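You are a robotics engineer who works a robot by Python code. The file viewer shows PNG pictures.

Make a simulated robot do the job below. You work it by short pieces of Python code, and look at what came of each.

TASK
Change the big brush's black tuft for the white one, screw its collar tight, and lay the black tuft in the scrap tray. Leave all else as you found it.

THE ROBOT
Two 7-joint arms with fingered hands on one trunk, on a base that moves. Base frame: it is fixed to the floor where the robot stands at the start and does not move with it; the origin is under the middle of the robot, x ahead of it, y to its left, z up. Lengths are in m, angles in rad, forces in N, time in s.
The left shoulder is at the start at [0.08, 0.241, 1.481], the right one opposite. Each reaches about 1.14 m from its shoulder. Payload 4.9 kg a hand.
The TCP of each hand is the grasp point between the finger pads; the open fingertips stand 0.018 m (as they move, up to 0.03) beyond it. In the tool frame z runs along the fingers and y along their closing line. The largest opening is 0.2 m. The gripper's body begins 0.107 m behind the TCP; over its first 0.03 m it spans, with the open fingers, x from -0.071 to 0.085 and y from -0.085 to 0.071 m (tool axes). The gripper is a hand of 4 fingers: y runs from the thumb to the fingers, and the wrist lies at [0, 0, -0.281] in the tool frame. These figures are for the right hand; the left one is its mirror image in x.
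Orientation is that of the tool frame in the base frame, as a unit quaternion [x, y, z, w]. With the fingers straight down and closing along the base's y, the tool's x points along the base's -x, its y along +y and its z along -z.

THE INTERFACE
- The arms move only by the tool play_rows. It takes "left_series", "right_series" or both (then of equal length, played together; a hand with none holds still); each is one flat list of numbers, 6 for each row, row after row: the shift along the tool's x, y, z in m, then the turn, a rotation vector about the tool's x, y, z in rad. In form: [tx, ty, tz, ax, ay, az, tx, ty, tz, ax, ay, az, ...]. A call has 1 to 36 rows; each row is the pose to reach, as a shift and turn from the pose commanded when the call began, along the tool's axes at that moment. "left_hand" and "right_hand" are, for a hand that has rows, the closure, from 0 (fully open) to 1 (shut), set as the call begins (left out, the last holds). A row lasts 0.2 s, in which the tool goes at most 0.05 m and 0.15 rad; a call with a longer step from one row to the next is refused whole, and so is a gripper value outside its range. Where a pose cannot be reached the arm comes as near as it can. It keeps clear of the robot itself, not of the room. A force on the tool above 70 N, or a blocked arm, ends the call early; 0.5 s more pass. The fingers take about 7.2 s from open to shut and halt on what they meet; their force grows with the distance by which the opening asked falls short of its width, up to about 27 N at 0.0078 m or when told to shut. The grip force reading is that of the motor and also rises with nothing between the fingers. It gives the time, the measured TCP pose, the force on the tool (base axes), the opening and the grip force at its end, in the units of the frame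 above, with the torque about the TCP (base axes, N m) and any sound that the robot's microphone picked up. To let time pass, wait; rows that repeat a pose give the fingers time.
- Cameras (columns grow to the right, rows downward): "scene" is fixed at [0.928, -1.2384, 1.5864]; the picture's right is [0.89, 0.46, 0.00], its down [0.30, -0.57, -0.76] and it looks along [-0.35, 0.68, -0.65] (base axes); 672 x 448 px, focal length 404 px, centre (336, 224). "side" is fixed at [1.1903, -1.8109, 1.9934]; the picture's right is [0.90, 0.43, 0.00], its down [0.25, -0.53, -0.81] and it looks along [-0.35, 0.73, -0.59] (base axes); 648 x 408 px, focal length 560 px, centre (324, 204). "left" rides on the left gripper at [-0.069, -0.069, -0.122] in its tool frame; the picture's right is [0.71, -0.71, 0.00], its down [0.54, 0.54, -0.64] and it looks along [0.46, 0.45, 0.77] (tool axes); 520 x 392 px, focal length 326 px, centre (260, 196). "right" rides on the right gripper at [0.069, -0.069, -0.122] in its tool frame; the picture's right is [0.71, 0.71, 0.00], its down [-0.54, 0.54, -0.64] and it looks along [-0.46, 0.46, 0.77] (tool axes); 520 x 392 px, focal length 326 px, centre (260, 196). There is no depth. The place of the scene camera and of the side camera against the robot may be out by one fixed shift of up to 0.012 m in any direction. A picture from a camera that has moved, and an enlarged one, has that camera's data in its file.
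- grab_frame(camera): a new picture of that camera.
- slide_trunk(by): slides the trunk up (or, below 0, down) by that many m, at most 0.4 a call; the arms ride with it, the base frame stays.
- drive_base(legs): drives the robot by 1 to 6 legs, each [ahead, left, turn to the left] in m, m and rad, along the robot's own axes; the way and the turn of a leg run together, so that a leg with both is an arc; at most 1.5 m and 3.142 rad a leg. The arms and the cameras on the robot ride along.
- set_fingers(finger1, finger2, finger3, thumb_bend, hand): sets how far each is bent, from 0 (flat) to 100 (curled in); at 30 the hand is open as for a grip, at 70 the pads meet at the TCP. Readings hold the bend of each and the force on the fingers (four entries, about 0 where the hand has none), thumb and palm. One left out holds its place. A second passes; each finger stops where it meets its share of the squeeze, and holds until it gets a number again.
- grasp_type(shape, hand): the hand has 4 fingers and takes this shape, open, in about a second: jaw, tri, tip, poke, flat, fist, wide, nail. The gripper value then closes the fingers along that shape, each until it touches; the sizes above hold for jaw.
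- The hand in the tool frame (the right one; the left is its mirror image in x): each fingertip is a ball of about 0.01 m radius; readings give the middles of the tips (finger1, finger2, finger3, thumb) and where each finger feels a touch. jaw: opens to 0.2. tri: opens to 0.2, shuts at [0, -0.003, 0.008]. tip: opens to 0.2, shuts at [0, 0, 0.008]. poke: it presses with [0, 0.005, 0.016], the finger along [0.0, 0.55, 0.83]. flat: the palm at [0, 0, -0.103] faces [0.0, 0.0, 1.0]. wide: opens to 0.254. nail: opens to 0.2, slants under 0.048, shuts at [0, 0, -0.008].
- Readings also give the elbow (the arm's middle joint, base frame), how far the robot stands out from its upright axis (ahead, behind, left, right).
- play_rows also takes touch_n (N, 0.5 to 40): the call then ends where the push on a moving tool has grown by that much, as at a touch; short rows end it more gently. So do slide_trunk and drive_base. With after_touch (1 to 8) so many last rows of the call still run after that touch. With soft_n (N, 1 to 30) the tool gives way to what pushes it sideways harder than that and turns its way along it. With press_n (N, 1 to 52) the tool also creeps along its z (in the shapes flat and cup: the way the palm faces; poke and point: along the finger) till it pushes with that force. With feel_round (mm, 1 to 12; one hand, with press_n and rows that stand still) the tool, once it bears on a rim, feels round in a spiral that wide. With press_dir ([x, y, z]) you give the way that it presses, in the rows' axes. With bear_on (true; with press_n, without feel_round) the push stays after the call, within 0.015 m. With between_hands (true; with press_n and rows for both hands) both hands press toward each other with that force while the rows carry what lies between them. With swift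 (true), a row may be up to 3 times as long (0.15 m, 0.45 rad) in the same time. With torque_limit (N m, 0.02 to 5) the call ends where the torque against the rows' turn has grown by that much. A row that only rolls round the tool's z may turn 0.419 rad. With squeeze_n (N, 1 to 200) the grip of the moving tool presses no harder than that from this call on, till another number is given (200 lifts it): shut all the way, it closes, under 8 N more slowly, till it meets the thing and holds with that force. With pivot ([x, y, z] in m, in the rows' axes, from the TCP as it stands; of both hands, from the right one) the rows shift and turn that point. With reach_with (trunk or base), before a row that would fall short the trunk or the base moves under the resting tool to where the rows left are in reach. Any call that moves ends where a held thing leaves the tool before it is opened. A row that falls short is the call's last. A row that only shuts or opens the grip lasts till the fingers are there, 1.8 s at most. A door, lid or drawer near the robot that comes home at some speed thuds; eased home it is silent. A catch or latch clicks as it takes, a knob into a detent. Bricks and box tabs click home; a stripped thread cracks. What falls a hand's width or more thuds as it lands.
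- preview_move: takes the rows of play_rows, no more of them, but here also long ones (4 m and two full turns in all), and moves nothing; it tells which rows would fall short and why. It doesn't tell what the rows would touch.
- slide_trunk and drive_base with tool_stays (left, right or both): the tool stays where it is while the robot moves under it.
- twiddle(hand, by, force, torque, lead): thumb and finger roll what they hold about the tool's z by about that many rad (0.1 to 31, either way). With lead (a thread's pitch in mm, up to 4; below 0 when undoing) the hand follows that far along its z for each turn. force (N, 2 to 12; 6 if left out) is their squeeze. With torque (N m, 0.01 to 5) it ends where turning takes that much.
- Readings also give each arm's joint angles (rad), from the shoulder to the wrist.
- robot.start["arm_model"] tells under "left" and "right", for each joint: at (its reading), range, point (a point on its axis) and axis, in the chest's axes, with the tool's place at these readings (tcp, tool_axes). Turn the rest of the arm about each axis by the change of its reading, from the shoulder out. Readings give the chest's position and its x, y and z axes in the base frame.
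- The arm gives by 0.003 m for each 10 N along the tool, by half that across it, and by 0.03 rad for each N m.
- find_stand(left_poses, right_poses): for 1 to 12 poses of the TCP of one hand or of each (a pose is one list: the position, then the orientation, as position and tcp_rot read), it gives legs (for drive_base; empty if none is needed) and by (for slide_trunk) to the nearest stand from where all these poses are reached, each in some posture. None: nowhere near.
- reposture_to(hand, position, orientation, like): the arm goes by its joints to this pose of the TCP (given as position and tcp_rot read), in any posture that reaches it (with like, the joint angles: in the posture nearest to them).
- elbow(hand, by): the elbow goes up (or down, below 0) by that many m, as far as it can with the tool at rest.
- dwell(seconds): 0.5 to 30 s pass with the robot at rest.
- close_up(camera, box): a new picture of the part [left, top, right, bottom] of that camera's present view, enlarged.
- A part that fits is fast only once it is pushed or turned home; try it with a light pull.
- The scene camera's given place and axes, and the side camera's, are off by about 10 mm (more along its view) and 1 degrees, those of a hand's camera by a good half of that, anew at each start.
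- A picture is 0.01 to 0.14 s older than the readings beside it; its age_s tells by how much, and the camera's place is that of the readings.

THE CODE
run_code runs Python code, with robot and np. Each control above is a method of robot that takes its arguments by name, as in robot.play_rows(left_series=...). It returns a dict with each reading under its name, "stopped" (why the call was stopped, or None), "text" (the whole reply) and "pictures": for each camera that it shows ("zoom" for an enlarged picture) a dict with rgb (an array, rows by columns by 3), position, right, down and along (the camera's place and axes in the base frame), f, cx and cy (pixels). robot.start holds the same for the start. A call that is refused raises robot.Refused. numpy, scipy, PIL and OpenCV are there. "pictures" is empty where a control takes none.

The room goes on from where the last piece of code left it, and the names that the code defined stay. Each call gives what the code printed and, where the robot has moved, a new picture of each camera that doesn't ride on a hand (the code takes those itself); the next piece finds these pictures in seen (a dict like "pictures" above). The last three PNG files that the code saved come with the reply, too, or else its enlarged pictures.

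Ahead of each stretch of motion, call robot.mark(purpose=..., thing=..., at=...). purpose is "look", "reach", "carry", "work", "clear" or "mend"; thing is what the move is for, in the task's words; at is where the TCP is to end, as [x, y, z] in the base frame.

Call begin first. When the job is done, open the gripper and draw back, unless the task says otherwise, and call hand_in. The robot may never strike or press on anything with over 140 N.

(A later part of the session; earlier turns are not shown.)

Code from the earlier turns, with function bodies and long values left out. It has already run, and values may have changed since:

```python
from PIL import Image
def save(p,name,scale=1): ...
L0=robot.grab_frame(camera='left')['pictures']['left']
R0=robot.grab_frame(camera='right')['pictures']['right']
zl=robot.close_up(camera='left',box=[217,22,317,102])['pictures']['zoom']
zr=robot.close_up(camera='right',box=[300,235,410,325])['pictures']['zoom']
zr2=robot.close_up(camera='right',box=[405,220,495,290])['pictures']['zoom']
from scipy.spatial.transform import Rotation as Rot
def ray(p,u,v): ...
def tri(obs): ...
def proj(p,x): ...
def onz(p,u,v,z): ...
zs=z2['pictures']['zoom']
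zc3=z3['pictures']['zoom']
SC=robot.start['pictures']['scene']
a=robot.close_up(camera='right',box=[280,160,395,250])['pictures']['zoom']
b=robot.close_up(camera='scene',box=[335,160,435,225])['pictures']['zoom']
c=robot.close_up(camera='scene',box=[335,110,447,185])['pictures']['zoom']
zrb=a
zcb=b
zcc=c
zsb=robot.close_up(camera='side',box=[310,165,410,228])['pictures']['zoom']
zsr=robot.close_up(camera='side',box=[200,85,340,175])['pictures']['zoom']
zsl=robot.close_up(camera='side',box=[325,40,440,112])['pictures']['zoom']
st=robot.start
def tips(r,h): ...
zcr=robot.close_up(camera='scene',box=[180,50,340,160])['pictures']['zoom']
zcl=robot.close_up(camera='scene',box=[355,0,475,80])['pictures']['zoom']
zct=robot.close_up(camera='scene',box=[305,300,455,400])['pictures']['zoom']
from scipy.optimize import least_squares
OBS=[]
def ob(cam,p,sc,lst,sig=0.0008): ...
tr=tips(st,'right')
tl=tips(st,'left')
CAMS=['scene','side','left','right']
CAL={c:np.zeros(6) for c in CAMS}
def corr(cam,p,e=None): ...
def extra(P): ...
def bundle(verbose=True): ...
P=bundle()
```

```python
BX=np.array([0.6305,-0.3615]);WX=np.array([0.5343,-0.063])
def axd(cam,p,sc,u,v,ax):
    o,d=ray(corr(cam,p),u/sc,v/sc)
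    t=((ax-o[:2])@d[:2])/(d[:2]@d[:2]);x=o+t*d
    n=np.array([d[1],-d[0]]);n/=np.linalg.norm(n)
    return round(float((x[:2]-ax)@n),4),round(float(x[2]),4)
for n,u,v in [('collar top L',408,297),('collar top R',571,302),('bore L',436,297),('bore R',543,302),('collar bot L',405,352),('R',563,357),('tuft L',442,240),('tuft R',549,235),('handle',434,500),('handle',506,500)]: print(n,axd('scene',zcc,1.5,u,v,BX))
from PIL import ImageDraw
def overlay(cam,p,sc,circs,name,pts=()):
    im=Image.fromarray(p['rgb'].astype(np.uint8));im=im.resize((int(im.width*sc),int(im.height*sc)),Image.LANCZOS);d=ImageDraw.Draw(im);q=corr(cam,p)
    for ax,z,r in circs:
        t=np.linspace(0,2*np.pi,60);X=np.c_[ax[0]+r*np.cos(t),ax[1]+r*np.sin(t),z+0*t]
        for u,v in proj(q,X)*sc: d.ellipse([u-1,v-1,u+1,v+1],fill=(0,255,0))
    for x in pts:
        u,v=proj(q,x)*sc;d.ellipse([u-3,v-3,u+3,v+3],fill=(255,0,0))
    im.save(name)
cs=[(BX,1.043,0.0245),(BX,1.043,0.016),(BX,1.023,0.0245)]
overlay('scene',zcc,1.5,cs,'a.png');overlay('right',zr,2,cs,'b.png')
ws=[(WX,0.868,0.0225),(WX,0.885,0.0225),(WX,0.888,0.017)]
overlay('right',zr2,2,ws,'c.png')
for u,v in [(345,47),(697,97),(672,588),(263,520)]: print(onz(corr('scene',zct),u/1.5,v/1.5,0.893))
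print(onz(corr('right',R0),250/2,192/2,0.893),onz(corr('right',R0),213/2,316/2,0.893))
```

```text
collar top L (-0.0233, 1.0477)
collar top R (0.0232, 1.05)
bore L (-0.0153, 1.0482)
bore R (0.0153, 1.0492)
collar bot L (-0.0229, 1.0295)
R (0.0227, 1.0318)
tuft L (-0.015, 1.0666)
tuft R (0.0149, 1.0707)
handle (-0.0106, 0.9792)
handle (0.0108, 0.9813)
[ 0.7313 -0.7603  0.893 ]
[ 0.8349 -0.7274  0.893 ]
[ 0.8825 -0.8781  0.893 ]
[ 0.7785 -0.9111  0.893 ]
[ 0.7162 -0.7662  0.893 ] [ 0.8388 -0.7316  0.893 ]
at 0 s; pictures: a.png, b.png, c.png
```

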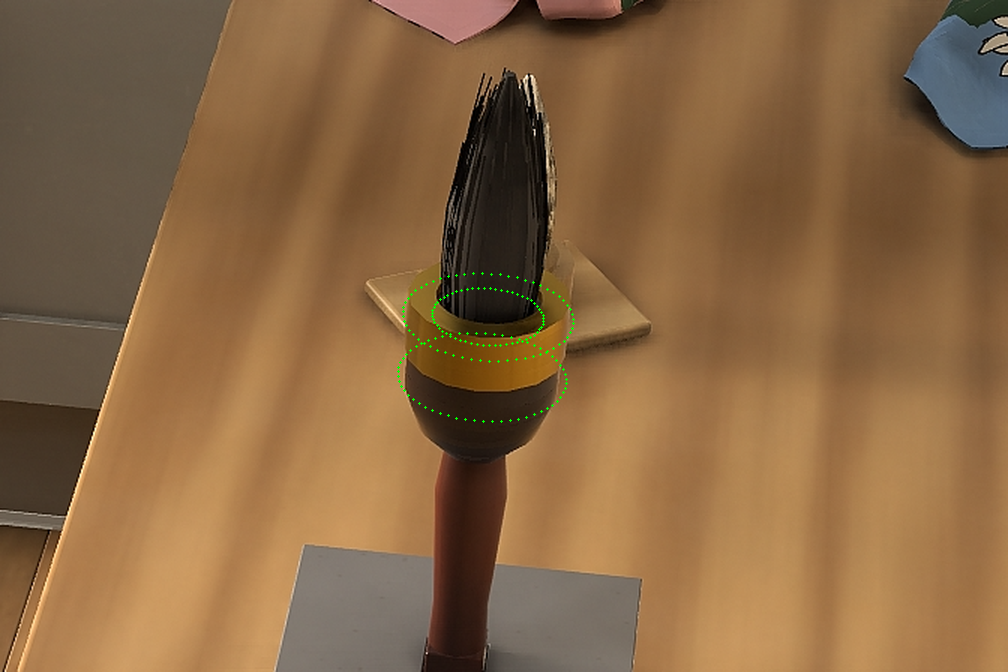

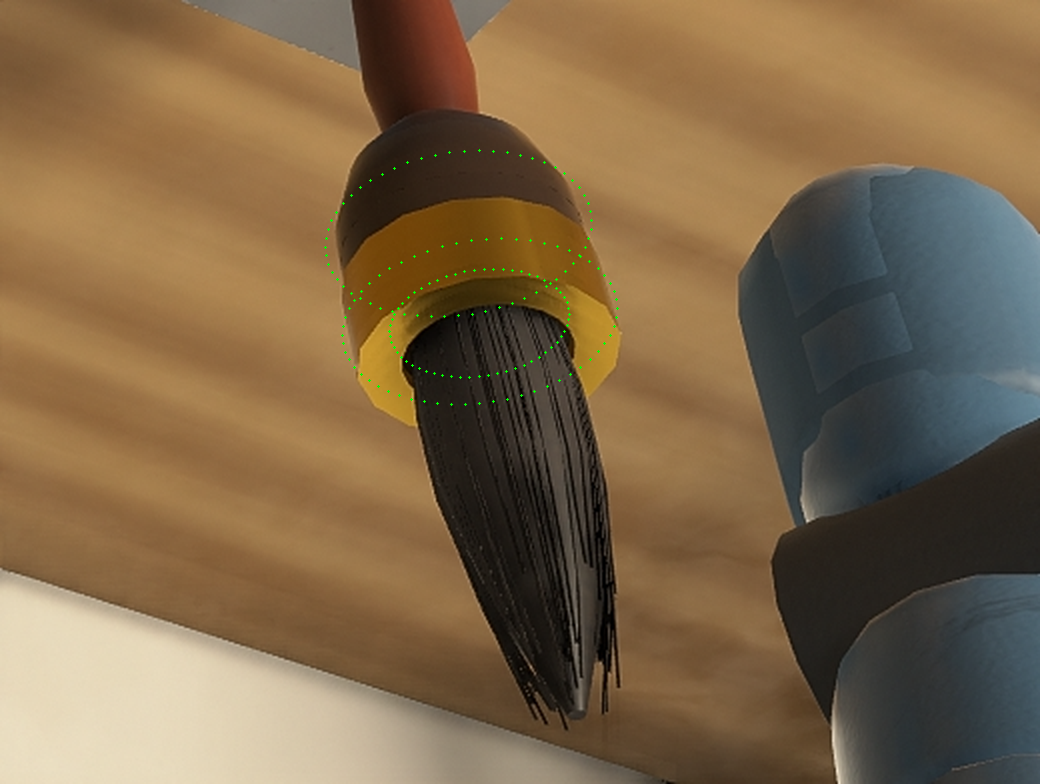

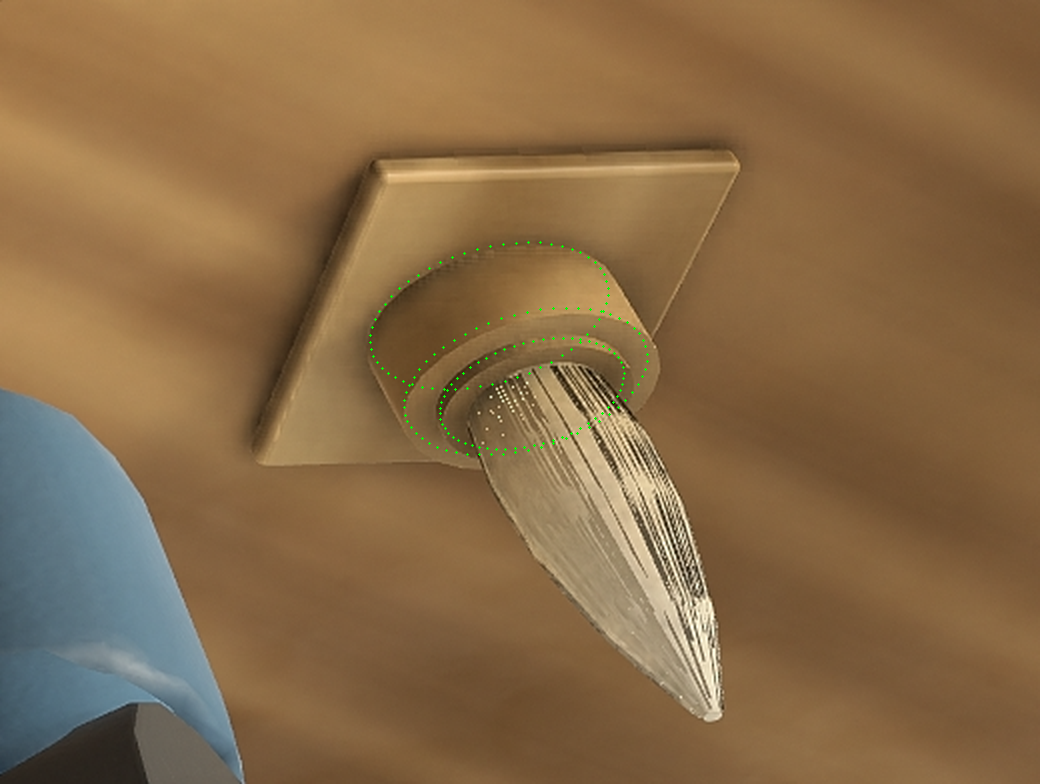

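```python
q=corr('scene',SC)
for u,v in [(235,262),(255,288),(285,297)]: x=onz(q,u,v,0.0);print(x,np.hypot(*x[:2]))
for u,v in [(366,91),(310,270),(253,447),(485,99),(556,447)]: print('edge',onz(q,u,v,0.863))
D=[0,1,0,0]
r=robot.find_stand(left_poses=[[0.63,-0.3615,1.05]+D,[0.63,-0.3615,1.16]+D],right_poses=[[0.63,-0.3615,1.08]+D,[0.807,-0.82,0.92]+D,[0.534,-0.063,0.92]+D,[0.63,-0.3615,1.15]+D]);print(r['text'])
save(robot.close_up(camera='right',box=[150,0,520,220])['pictures']['zoom'],'a.png',2)
save(robot.close_up(camera='side',box=[120,200,420,408])['pictures']['zoom'],'b.png',1.5)
```

```text
[-0.2335 -0.175   0.    ] 0.2917646685699005
[-0.0323 -0.2709 -0.    ] 0.27286331780036316
[ 0.1323 -0.249   0.    ] 0.2819544675215226
edge [0.2717 0.3056 0.863 ]
edge [ 0.5781 -0.6929  0.863 ]
edge [ 0.6927 -1.0755  0.863 ]
edge [0.7418 0.4599 0.863 ]
edge [ 1.1376 -0.8432  0.863 ]
legs: [[0.15, -0.375, 0.0]]
by: 0.0
at 0 s; pictures: scene, side, a.png, b.png
```

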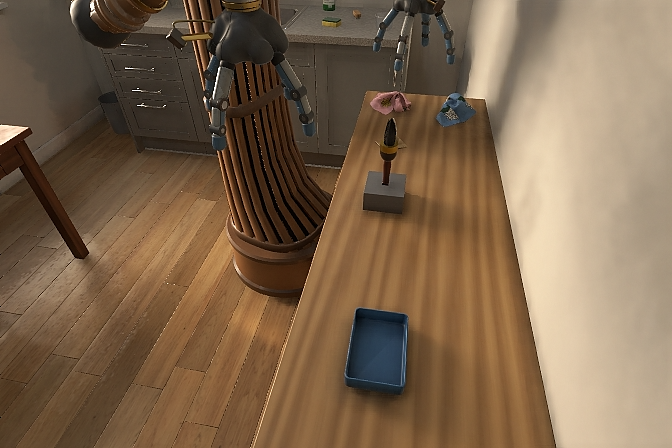

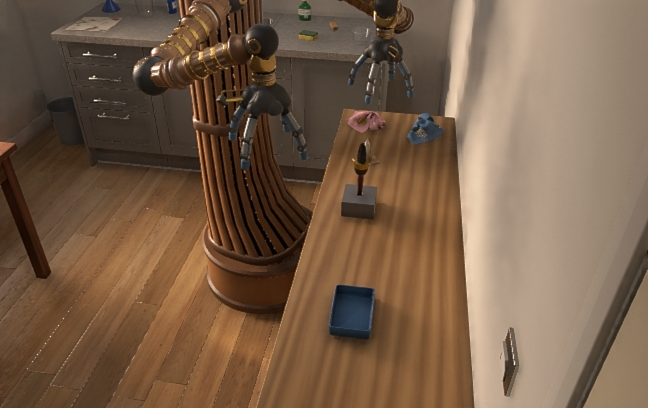

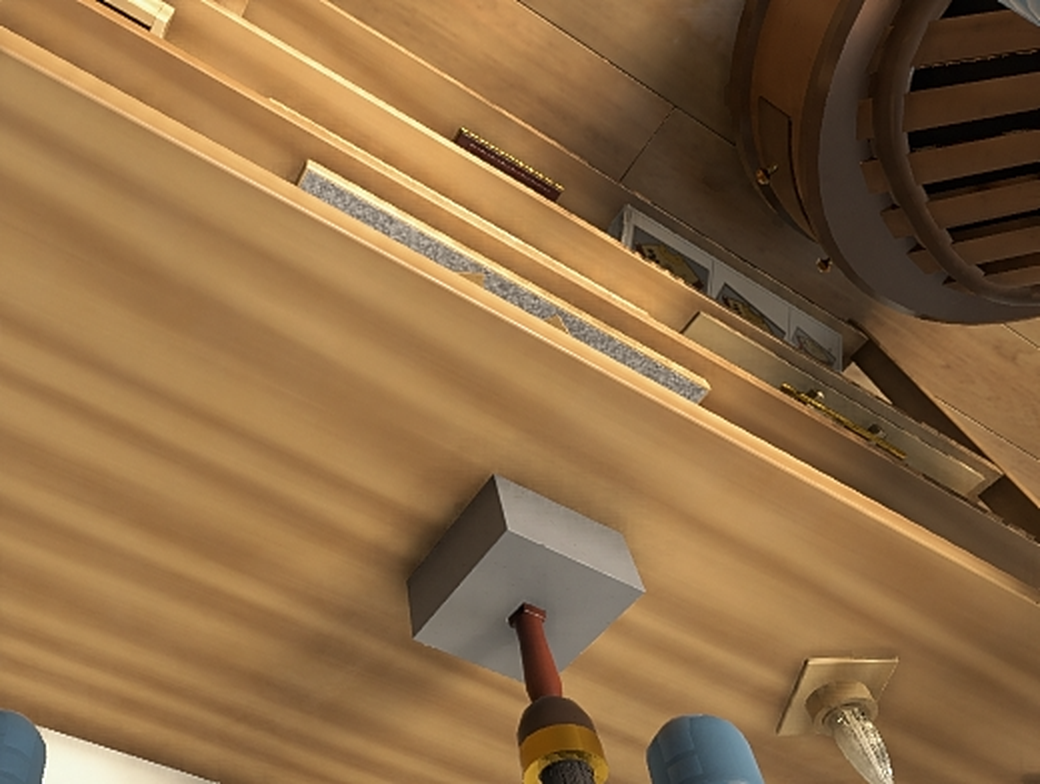

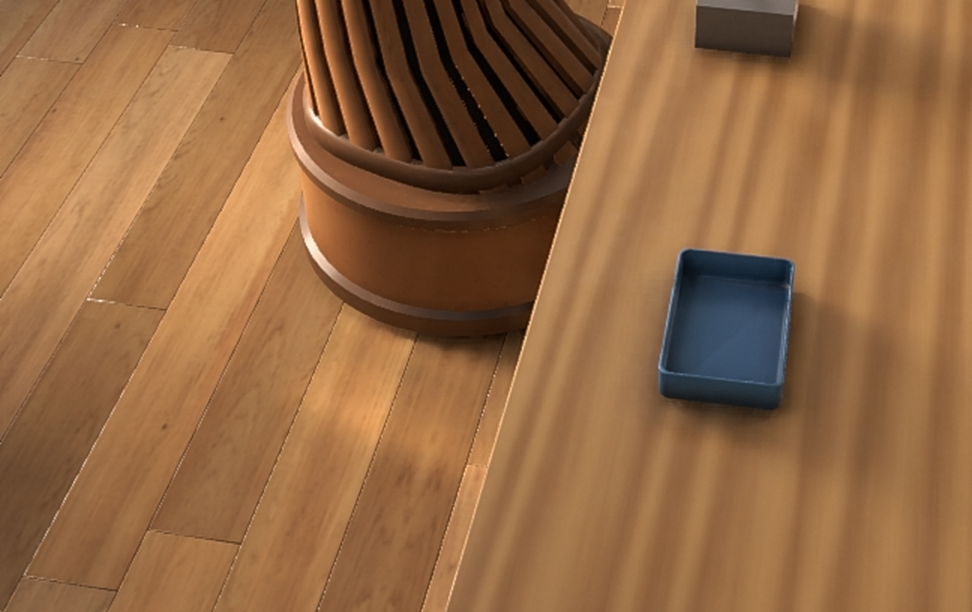

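```python
S={'r':st}
def show(r,hs=('left','right')):
    print('t',r['clock'],'stopped',r['stopped'],[ (k,r[k]) for k in r if 'sound' in k or 'heard' in k])
    for h in hs:
        R=Rot.from_quat(r[h+'_tcp_rot'])
        y=R.apply([0,1,0])
        print(h,'p',r[h+'_position'],'z',R.apply([0,0,1]),'yaw %.3f'%np.arctan2(-y[0],y[1]),'F',r[h+'_wrist_force'],'T',r[h+'_ft_torque'],'w',r[h+'_grip_width'],'gf',r[h+'_finger_force'],r[h+'_finger forces'])
        print('   q',r[h+'_joint angles'],'tips',r[h+'_fingertips'])
robot.mark(purpose='reach',thing="the big brush's collar",at=[0.63,-0.3615,1.19])
r=robot.drive_base(legs=[[0.05,-0.268,0]]);S['r']=r
print(r['text'])
L1=robot.grab_frame(camera='left')['pictures']['left']
overlay('left',L1,2,[(BX,1.05,0.0233)],'a.png',[P[k] for k in ['A','B','C','D','bt','wt']])
```

```text
clock: 2.8
left_position: [0.6294, -0.359, 1.1921]
left_tcp_rot: [0.006, 1.0, 0.001, -0.002]
left_wrist_force: [-0.8, 0.6, 0.8]
left_ft_torque: [0.04, -0.03, -0.01]
left_grip_width: 0.1996
left_finger_force: 0.1
left_shape: jaw
left_bend: [30.0, 30.0, 30.0, 30.0]
left_finger forces: [0.0, 0.0, 0.0, 0.0, 0.0, 0.0]
left_fingertips: [[-0.1091, -0.0004, 0.008], [-0.0004, 0.1099, 0.0082], [0.1099, -0.0003, 0.0078], [0.0001, -0.11, 0.0082]]
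left_joint angles: [0.19, 1.145, -1.183, 1.81, 1.21, -2.016, 3.018]
left_elbow: [0.5444, 0.0147, 1.3093]
right_position: [0.5296, -0.9589, 1.2428]
right_tcp_rot: [0.002, 1.0, 0.002, -0.002]
right_wrist_force: [0.6, 0.1, 0.1]
right_ft_torque: [0.01, -0.02, -0.05]
right_grip_width: 0.2
right_finger_force: 0.1
right_shape: jaw
right_bend: [30.0, 30.0, 30.0, 30.0]
right_finger forces: [0.1, 0.0, 0.0, 0.0, 0.0, 0.1]
right_fingertips: [[0.1094, -0.0003, 0.009], [0.0, 0.1092, 0.0082], [-0.1094, -0.0004, 0.0071], [-0.0001, -0.11, 0.0086]]
right_joint angles: [1.609, 1.258, -1.168, 1.791, 1.325, -2.016, -1.51]
right_elbow: [0.1494, -0.9352, 1.359]
trunk travel left (down, up): [-0.499, 0.341]
robot x, y, heading: [0.0465, -0.2602, -0.005]
stands out: [0.702, 0.3, 0.351, 0.815]
chest position: [0.0547, -0.2671, 1.4817]
chest axes: [[1.0, -0.0057, -0.004], [0.0057, 1.0, 0.0037], [0.004, -0.0037, 1.0]]
at 3 s; pictures: scene, side, a.png
```

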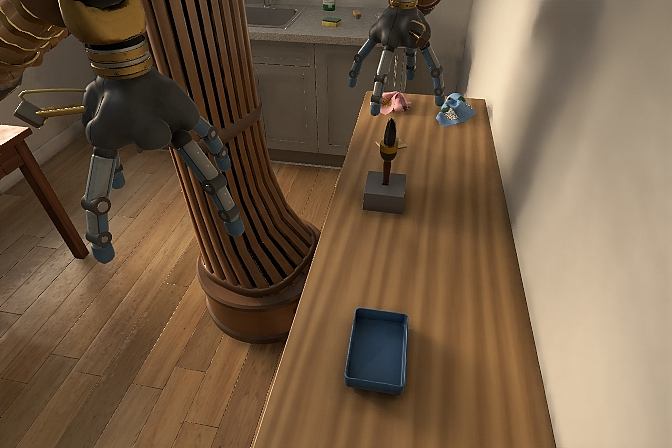

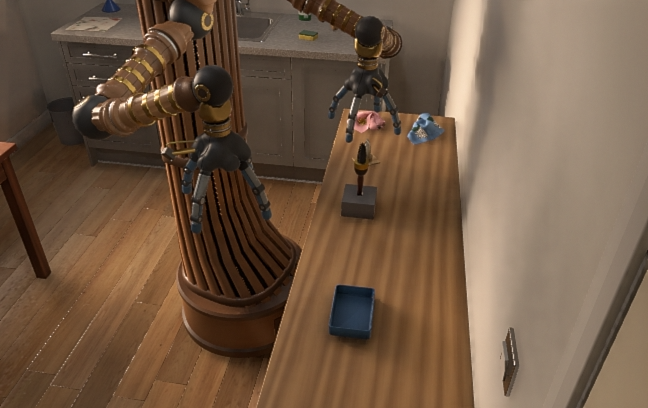

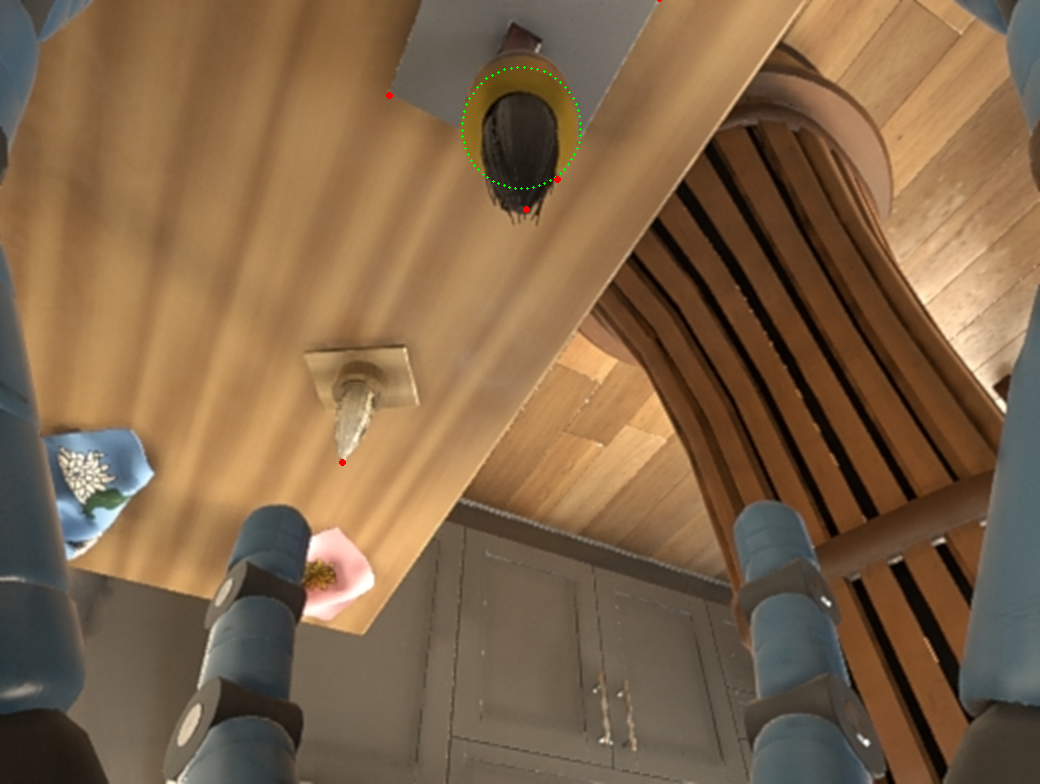

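```python
zl1a=robot.close_up(camera='left',box=[180,0,340,120])['pictures']['zoom']
zl1b=robot.close_up(camera='left',box=[130,165,230,240])['pictures']['zoom']
RD=Rot.from_quat([0,1,0,0])
def Rz(a): return Rot.from_rotvec([0,0,a])
def pose(h):
    r=S['r'];return np.array(r[h+'_position']),Rot.from_quat(r[h+'_tcp_rot'])
def yaw(h):
    y=pose(h)[1].apply([0,1,0]);return float(np.arctan2(-y[0],y[1]))
def ease(n,k=3):
    w=np.array([min(1,(i+1)/(k+1),(n-i)/(k+1)) for i in range(n)]);return np.cumsum(w)/w.sum()
def rows_to(h,p1,dyaw=0,n=None,via=None,v=0.04,level=True,k=2):
    """straight (or Bezier by via) to p1, turning dyaw about the world's z, ending with the tool straight down"""
    p0,R0_=pose(h);p1=np.array(p1,float)
    tilt=((Rz(yaw(h))*RD)*R0_.inv()).as_rotvec() if level else np.zeros(3)
    C=np.array([p0]+[np.array(x) for x in (via or [])]+[p1])
    def bez(s):
        c=C.copy()
        while len(c)>1: c=c[:-1]*(1-s)+c[1:]*s
        return c[0]
    T=np.linspace(0,1,200);X=np.array([bez(t) for t in T]);A=np.r_[0,np.cumsum(np.linalg.norm(np.diff(X,axis=0),axis=1))]
    if n is None: n=int(np.ceil(max(A[-1]/v,abs(dyaw)/0.145)))+k
    out=[]
    for s in ease(n,k):
        p=bez(np.interp(s*A[-1],A,T)) if A[-1]>1e-6 else p1
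        R=Rz(dyaw*s)*Rot.from_rotvec(tilt*s)*R0_
        out.append(np.r_[R0_.inv().apply(p-p0),(R0_.inv()*R).as_rotvec()])
    return np.array(out)
def play(h,rows,c=None,quiet=False,**kw):
    a={h+'_series':[float(x) for x in np.ravel(rows)]}
    if c is not None: a[h+'_hand']=float(c)
    r=robot.play_rows(**a,**kw);S['r']=r
    if not quiet: show(r,(h,))
    ex=[l for l in r['text'].split('\n') if not l.startswith(('left_','right_','clock','trunk','robot x','stands','chest'))]
    if ex: print('  >>',ex)
    return r
def prev(h,rows): print(robot.preview_move(**{h+'_series':[float(x) for x in np.ravel(rows)]})['text'])
rows=rows_to('left',[0.6303,-0.3615,1.115],-2.9);print(len(rows));prev('left',rows)
```

```text
22
every row is in reach
left fingertips at the last pose, as now bent (base frame): [[0.523, -0.386, 1.109], [0.655, -0.468, 1.109], [0.737, -0.336, 1.109], [0.605, -0.254, 1.108]]
at 3 s; pictures: scene, side, 027_zoom.png, 028_zoom.png
```

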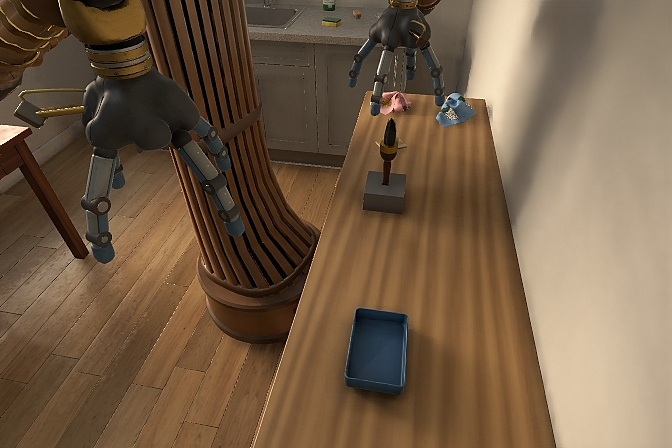

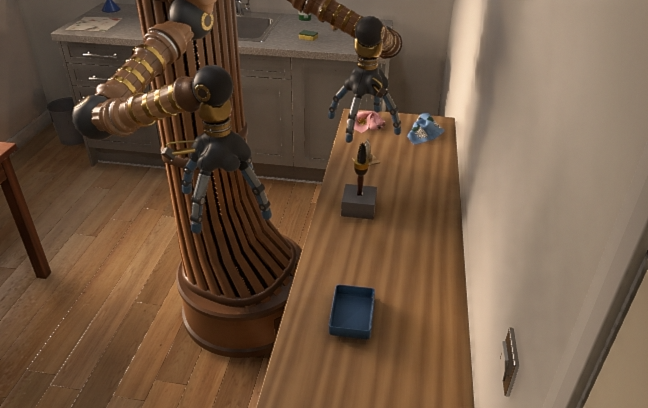

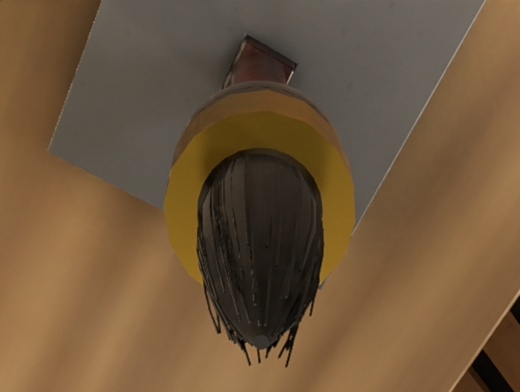

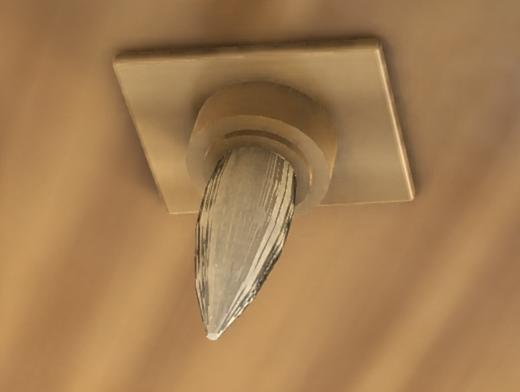

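```python
ob('left',zl1a,1,[('bt',262,341),('C',49,150)])
ob('left',zl1b,1,[('wt',212,336),('p+x',113,58),('p-y',380,41),('p-x',414,200),('p+y',169,214)])
robot.mark(purpose='reach',thing="the big brush's collar",at=[0.6303,-0.3615,1.055])
r=play('left',rows,0.5)
L2=robot.grab_frame(camera='left')['pictures']['left']
overlay('left',L2,2,[(BX,1.05,0.0233)],'a.png',[P[k] for k in ['A','B','C','D','bt']])
zl2=robot.close_up(camera='left',box=[120,0,400,230])['pictures']['zoom'];save(zl2,'b.png',2)
```

```text
t 8.0 stopped None []
left p [0.6296, -0.3603, 1.1178] z [-0.0015 -0.0042 -1.    ] yaw -2.905 F [-0.1, 0.2, 0.0] T [0.0, 0.01, -0.02] w 0.1005 gf 0.0 [0.1, 0.1, 0.0, 0.0, 0.0, 0.1]
   q [0.272, 1.415, -1.614, 1.794, 1.407, -1.557, 0.195] tips [[-0.0581, 0.0002, 0.0073], [-0.0003, 0.059, 0.0076], [0.0592, -0.0003, 0.0083], [-0.0002, -0.0602, 0.0081]]
  >> ["left joints allow a turn about the tool's z of: [3.142, -2.967]"]
at 8 s; pictures: scene, side, a.png, b.png
```

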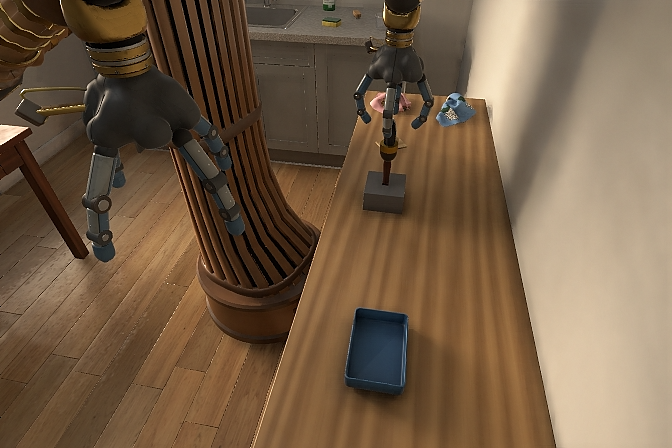

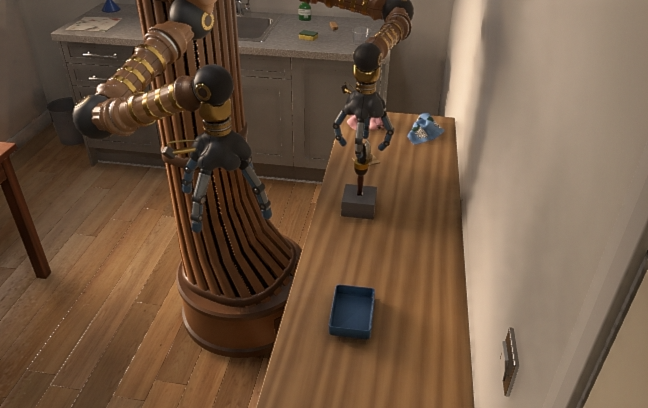

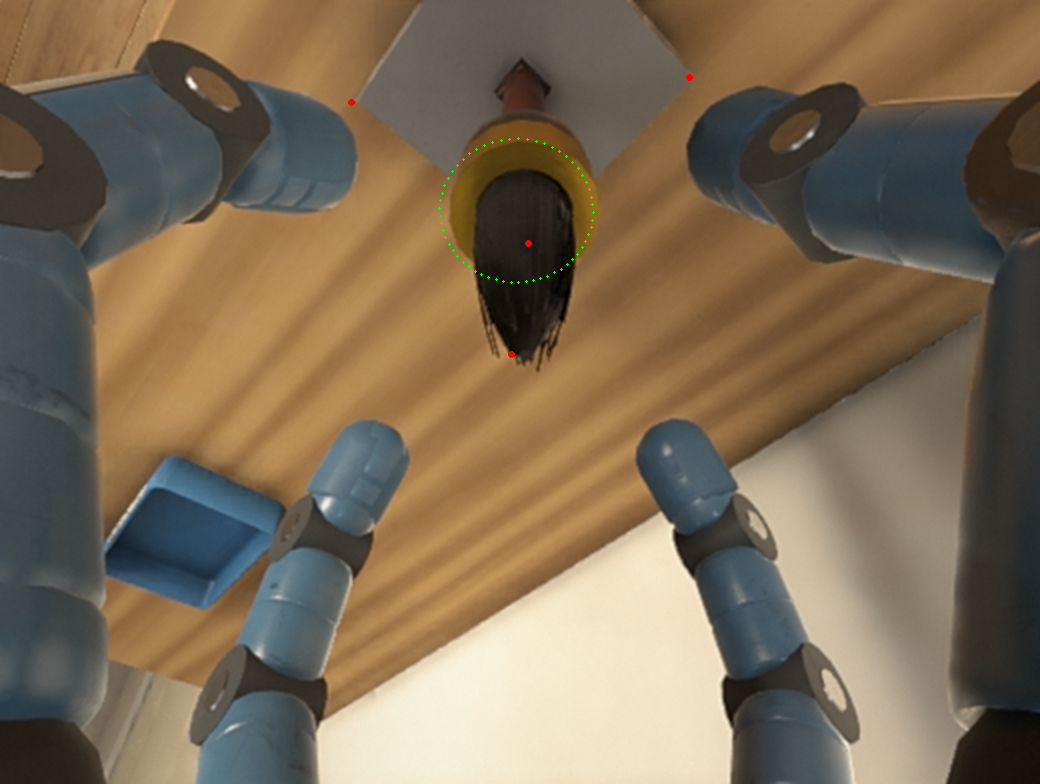

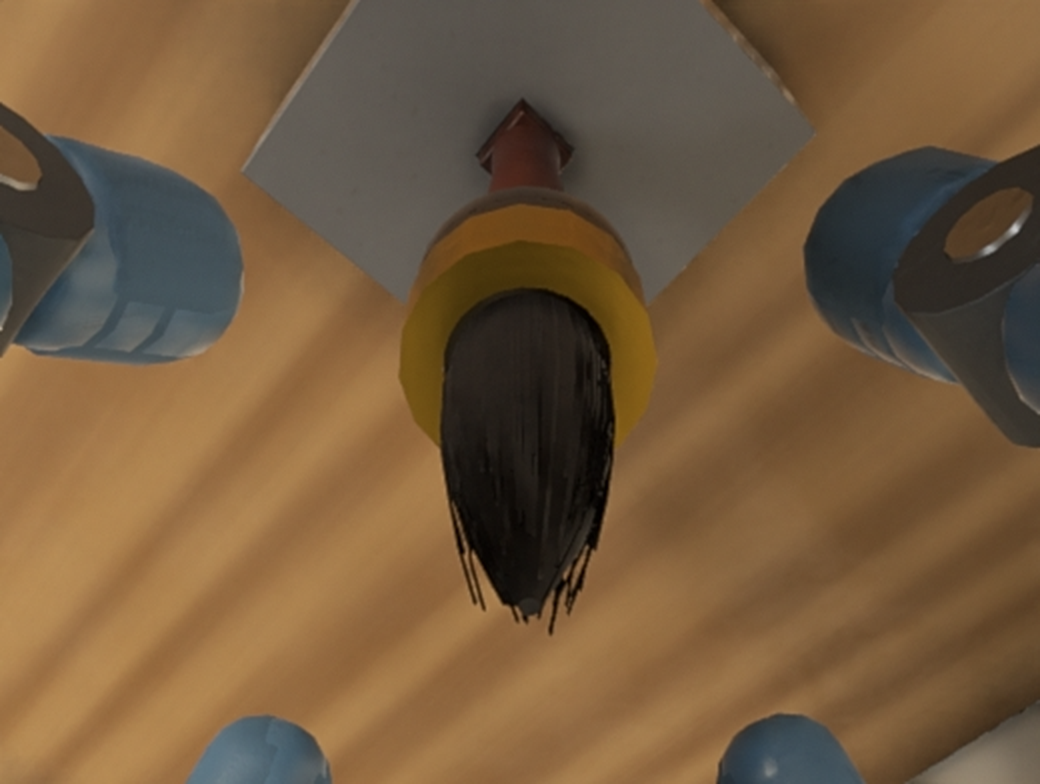

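```python
ob('left',zl2,2,[('bt',529,606),('A',244,171),('C',816,133)],0.0015)
t2=tips(S['r'],'left');ob('left',L2,2,[(t2[1],374,454),(t2[2],671,453)],0.008)
P=bundle()
def fitcirc(obs,x0,fixr=None,fixz=None):
    def f(x):
        r=[]
        for cam,p,sc,pts in obs:
            q=corr(cam,p)
            for u,v in pts:
                X=onz(q,u/sc,v/sc,x[2] if fixz is None else fixz);r.append(np.hypot(*(X[:2]-x[:2]))-(x[3] if fixr is None else fixr))
        return np.array(r)*1000
    s=least_squares(f,x0);return s.x,np.round(s.fun,2)
print(fitcirc([('left',zl2,2,[(399,372),(405,322),(431,277),(472,249),(523,240),(573,249),(617,273),(647,311),(659,360),(648,410),(416,420)]),
 ('left',zl1a,1,[(163,208),(168,172),(189,139),(221,119),(258,111),(295,119),(329,139),(350,172),(356,210),(349,247),(171,247)])],[0.63,-0.36,1.05,0.023]))
print(fitcirc([('scene',zcc,1.5,[(408,297),(571,302),(490,338),(422,319),(553,326)]),('right',zr,2,[(621,333),(357,378),(503,277),(378,407),(611,370),(407,305),(585,290)])],[0.63,-0.36,1.05,0.023]))
```

```text
scene [ 0.0092  0.0052 -0.0051 -0.0219 -0.006  -0.0028] [0.0022 0.0018 0.0028 0.0018 0.002  0.002 ]
side [ 0.0001 -0.0002 -0.0022  0.0009  0.0025 -0.0162] [0.0038 0.0035 0.005  0.002  0.0021 0.0024]
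left [-0.      0.0026  0.0065 -0.0147  0.0016  0.0019] [0.0003 0.0005 0.0008 0.0016 0.0012 0.0011]
right [-0.0086  0.0067  0.0089 -0.0003 -0.0112 -0.0076] [0.0009 0.0013 0.0016 0.0023 0.0019 0.0021]
A [ 0.5957 -0.4281  0.9197] [0.0004 0.0004 0.0009]
Ab [ 0.5957 -0.4282  0.8603] [0.0005 0.0006 0.0012]
B [ 0.7003 -0.3962  0.9198] [0.0006 0.0007 0.001 ]
Bb [ 0.7005 -0.3963  0.8605] [0.0007 0.0008 0.0012]
C [ 0.668  -0.2923  0.9197] [0.0003 0.0003 0.001 ]
D [ 0.5635 -0.3238  0.9195] [0.0005 0.0008 0.001 ]
Db [ 0.5634 -0.3237  0.8606] [0.0005 0.0008 0.0013]
bt [ 0.6313 -0.3603  1.1186] [0.0002 0.0002 0.0006]
p+x [ 0.5897 -0.0513  0.865 ] [0.0004 0.0005 0.0011]
p+y [ 0.5377 -0.0048  0.8649] [0.0005 0.0006 0.0012]
p-x [ 0.4788 -0.0715  0.8652] [0.0005 0.0005 0.0011]
p-y [ 0.5305 -0.1175  0.8647] [0.0004 0.0005 0.0011]
tc [0.2701 0.3139 0.8603] [0.002  0.0028 0.0015]
wt [ 0.534  -0.0608  0.9604] [0.0004 0.0005 0.0011]
(array([ 0.6316, -0.3601,  1.0495,  0.0234]), array([-0.05,  0.06,  0.44,  0.4 , -0.1 , -0.43, -0.27, -0.16, -0.07, -0.05, -0.3 ,  0.09,  0.48,  0.4 , -0.11, -0.19, -0.44,  0.12,  0.1 , -0.08,
        0.11,  0.03]))
(array([ 0.6314, -0.3601,  1.0485,  0.0235]), array([ 0.24, -0.11,  0.33,  1.09,  0.26,  0.07,  0.14, -0.73,  0.01, -0.22, -1.17,  0.11]))
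at 8 s; pictures: none, as the robot has not moved
```

```python
BX=np.array([0.6316,-0.3601]);WX=np.array([0.5341,-0.0611])
robot.mark(purpose='reach',thing="the big brush's collar",at=[*BX,1.0485])
rows=rows_to('left',[*BX,1.0485],-3.05)
r=play('left',rows,0.70)
def look(cam,box,name=None,sc=2):
    p=robot.close_up(camera=cam,box=box)['pictures']['zoom'] if box else robot.grab_frame(camera=cam)['pictures'][cam]
    if name: save(p,name,sc)
    return p
L3=look('left',None);overlay('left',L3,2,[(BX,1.049,0.0233)],'a.png',[P[k] for k in ['A','B','C','D','bt']])
s3=look('scene',[335,115,447,190],'b.png',1.5)
```

```text
t 13.3 stopped None []
left p [0.6312, -0.3618, 1.0486] z [ 0.0056  0.0029 -1.    ] yaw 0.319 F [0.1, 0.7, -1.1] T [0.0, -0.05, -0.01] w 0.0609 gf 0.1 [0.1, 0.1, 0.1, 0.1, 0.1, 0.0]
   q [0.237, 1.482, -1.822, 1.747, 1.426, -1.34, -2.85] tips [[-0.0391, -0.0003, 0.0079], [0.0003, 0.0398, 0.0083], [0.0392, -0.0001, 0.0075], [-0.0002, -0.0387, 0.0074]]
  >> ["left joints allow a turn about the tool's z of: [0.0, -6.109]"]
at 13 s; pictures: scene, side, a.png, b.png
```

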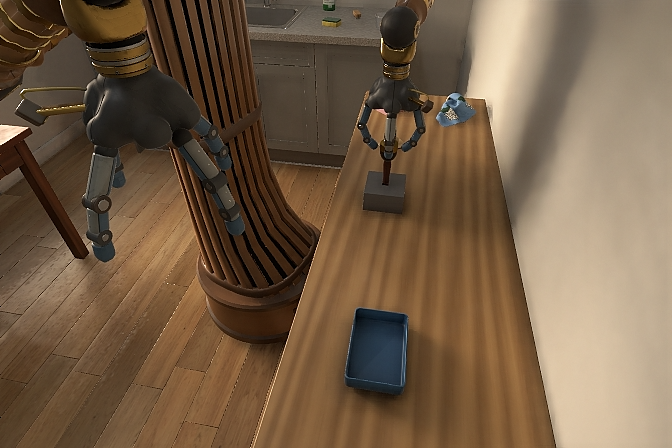

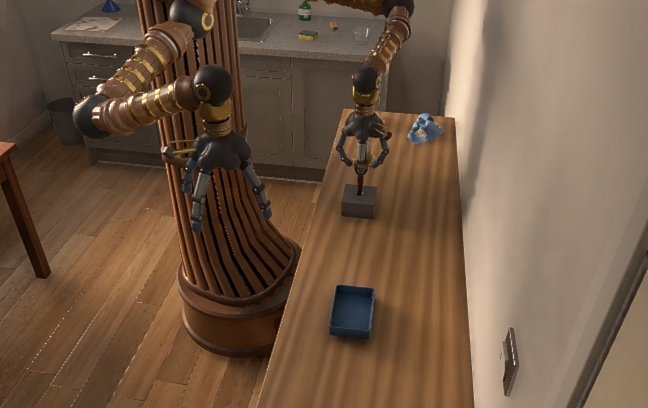

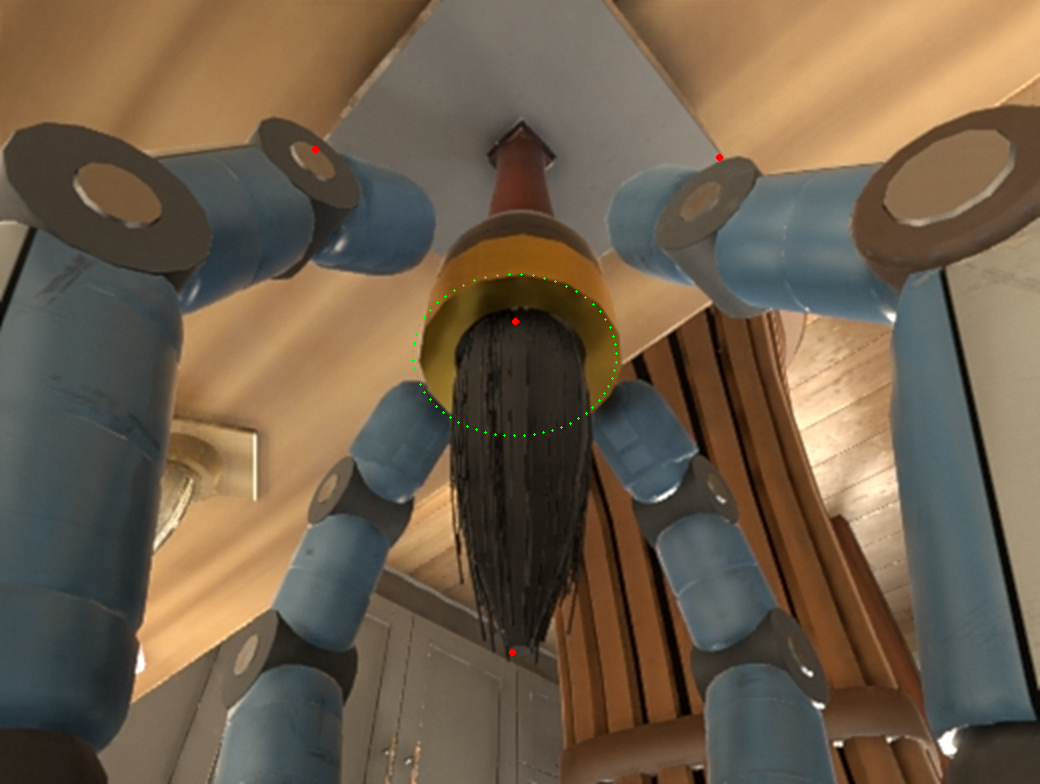

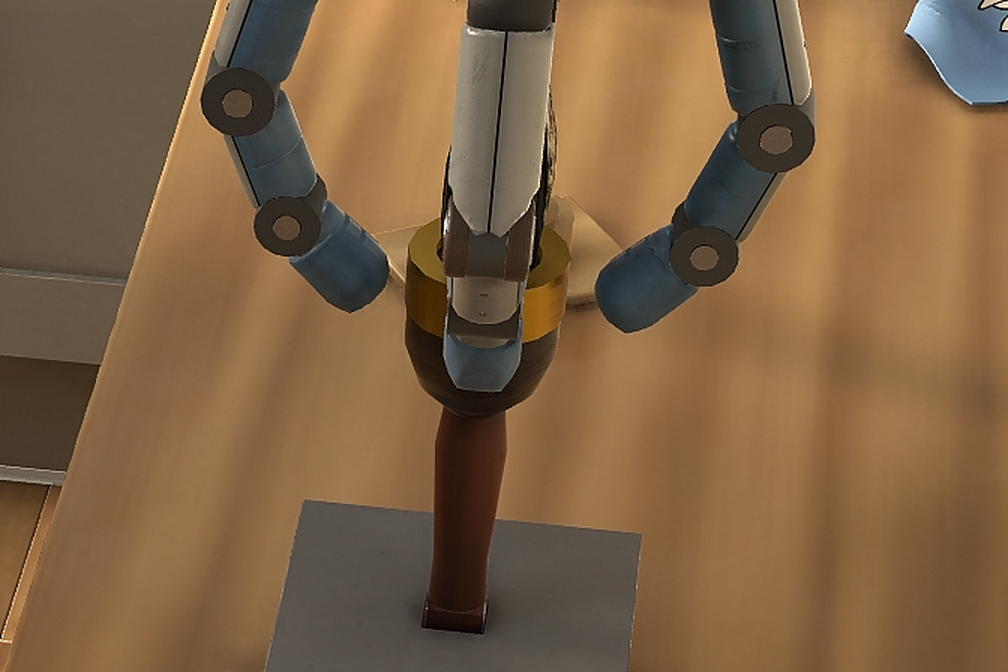

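```python
REF={'scene':look('scene',[360,132,416,170]),'side':look('side',[338,146,386,176]),'sceneb':look('scene',[335,160,435,225]),'left':look('left',[180,50,340,230])}
robot.mark(purpose='reach',thing="the big brush's collar",at=[*BX,1.0485])
r=play('left',[[0,0.0003,0,0,0,0]]*4,0.83,squeeze_n=22)
look('left',None,'a.png');s4=look('scene',[335,115,447,190],'b.png',1.5)
```

```text
t 15.4 stopped None []
left p [0.6332, -0.3599, 1.0467] z [ 0.0013  0.0043 -1.    ] yaw 0.321 F [-0.6, -0.8, 0.5] T [-0.05, 0.01, 0.03] w 0.0474 gf 22.0 [15.6, 18.6, 18.2, 0.0, 16.6, 0.1]
   q [0.239, 1.482, -1.82, 1.745, 1.429, -1.34, -2.852] tips [[-0.0292, -0.0002, 0.0056], [-0.0011, 0.03, 0.0071], [0.0306, -0.0004, 0.0074], [0.0001, -0.0295, 0.0054]]
  >> ["left joints allow a turn about the tool's z of: [0.0, -6.109]"]
at 15 s; pictures: scene, side, a.png, b.png
```

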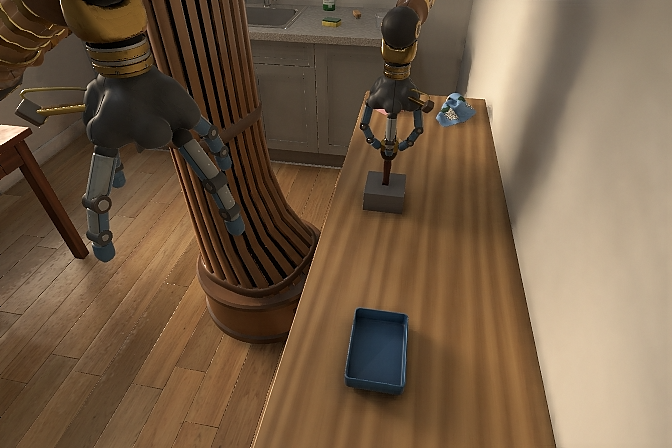

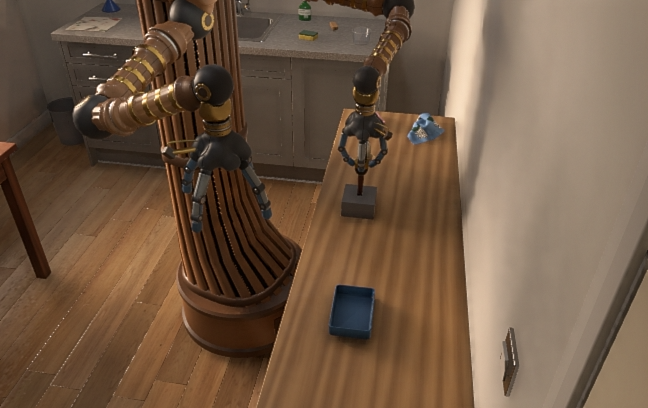

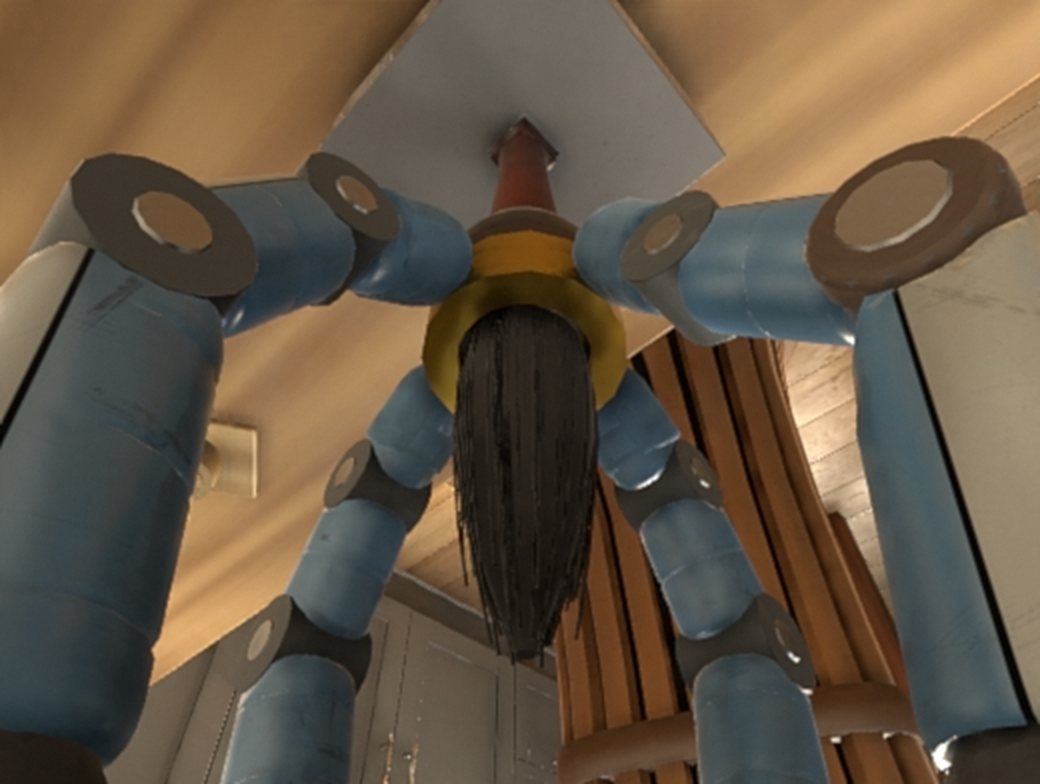

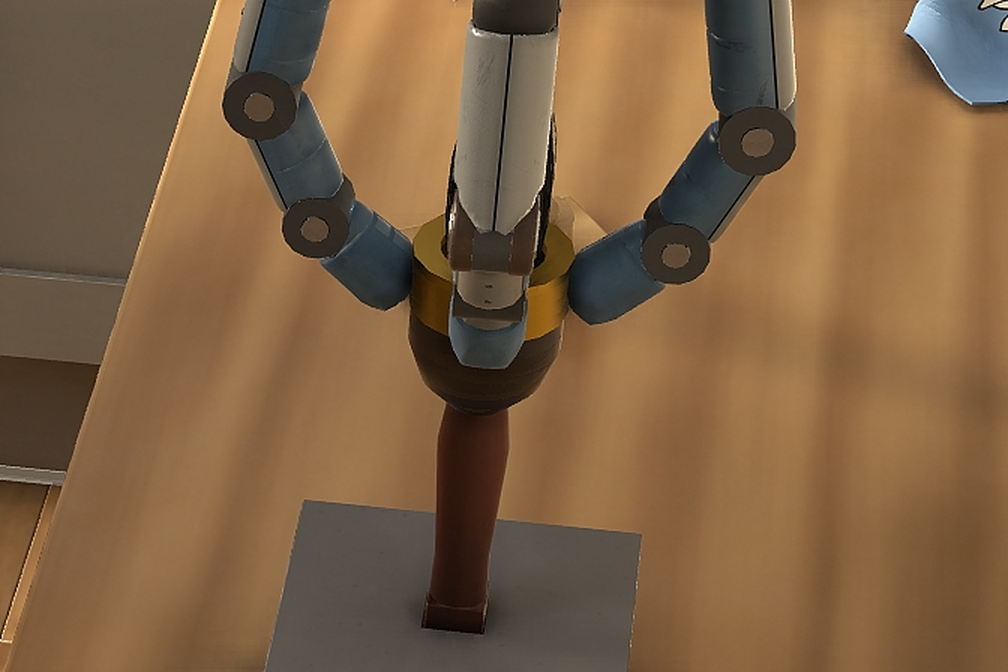

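```python
robot.mark(purpose='work',thing="the big brush's collar (unscrew)",at=[*BX,1.05])
ANG=0
def turn(a,step=0.35,pitch=0.0,hold=0,c=None,**kw):
    # a>0: anticlockwise from above (undo)
    n=int(np.ceil(abs(a)/step))
    rows=[[0,0,-pitch*a*s/(2*np.pi),0,0,-a*s] for s in np.arange(1,n+1)/n]
    return play('left',rows+[rows[-1]]*hold,c,**kw)
for i in range(3):
    r=turn(0.1,0.05);ANG+=0.1
look('left',None,'a.png');s4=look('scene',[335,130,447,215],'b.png',1.5)
```

```text
t 16.1 stopped None []
left p [0.6327, -0.3598, 1.0472] z [-0.0004  0.002  -1.    ] yaw 0.419 F [-2.2, 0.1, 0.6] T [-0.01, -0.01, -0.1] w 0.0474 gf 21.4 [16.0, 18.7, 17.1, 0.1, 15.8, 0.1]
   q [0.241, 1.473, -1.813, 1.744, 1.428, -1.351, -2.756] tips [[-0.0284, -0.0013, 0.006], [-0.0011, 0.03, 0.0071], [0.0303, -0.0008, 0.0066], [0.0001, -0.0295, 0.0054]]
  >> ["left joints allow a turn about the tool's z of: [0.175, -6.109]"]
t 16.9 stopped None []
left p [0.6304, -0.3599, 1.0473] z [ 0.0062  0.0078 -0.9999] yaw 0.514 F [-2.0, 0.5, 0.5] T [0.0, 0.01, -0.29] w 0.0475 gf 22.0 [15.5, 17.1, 16.8, 0.1, 15.0, 0.0]
   q [0.239, 1.468, -1.81, 1.747, 1.415, -1.36, -2.656] tips [[-0.0288, -0.0012, 0.0054], [-0.0023, 0.0298, 0.0067], [0.0299, 0.0024, 0.0066], [0.0006, -0.0294, 0.006]]
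  >> ["left joints allow a turn about the tool's z of: [0.349, -5.934]"]
t 17.8 stopped None []
left p [0.6306, -0.3598, 1.0473] z [ 0.0026  0.005  -1.    ] yaw 0.616 F [-2.5, 1.5, 0.1] T [0.01, -0.02, -0.28] w 0.0479 gf 21.9 [14.6, 18.1, 18.1, 0.0, 15.1, 0.1]
   q [0.243, 1.461, -1.801, 1.745, 1.412, -1.367, -2.559] tips [[-0.029, -0.0014, 0.0063], [-0.0004, 0.0299, 0.0068], [0.03, 0.0008, 0.0055], [0.0006, -0.0294, 0.006]]
  >> ["left joints allow a turn about the tool's z of: [0.349, -5.76]"]
at 18 s; pictures: scene, side, a.png, b.png
```

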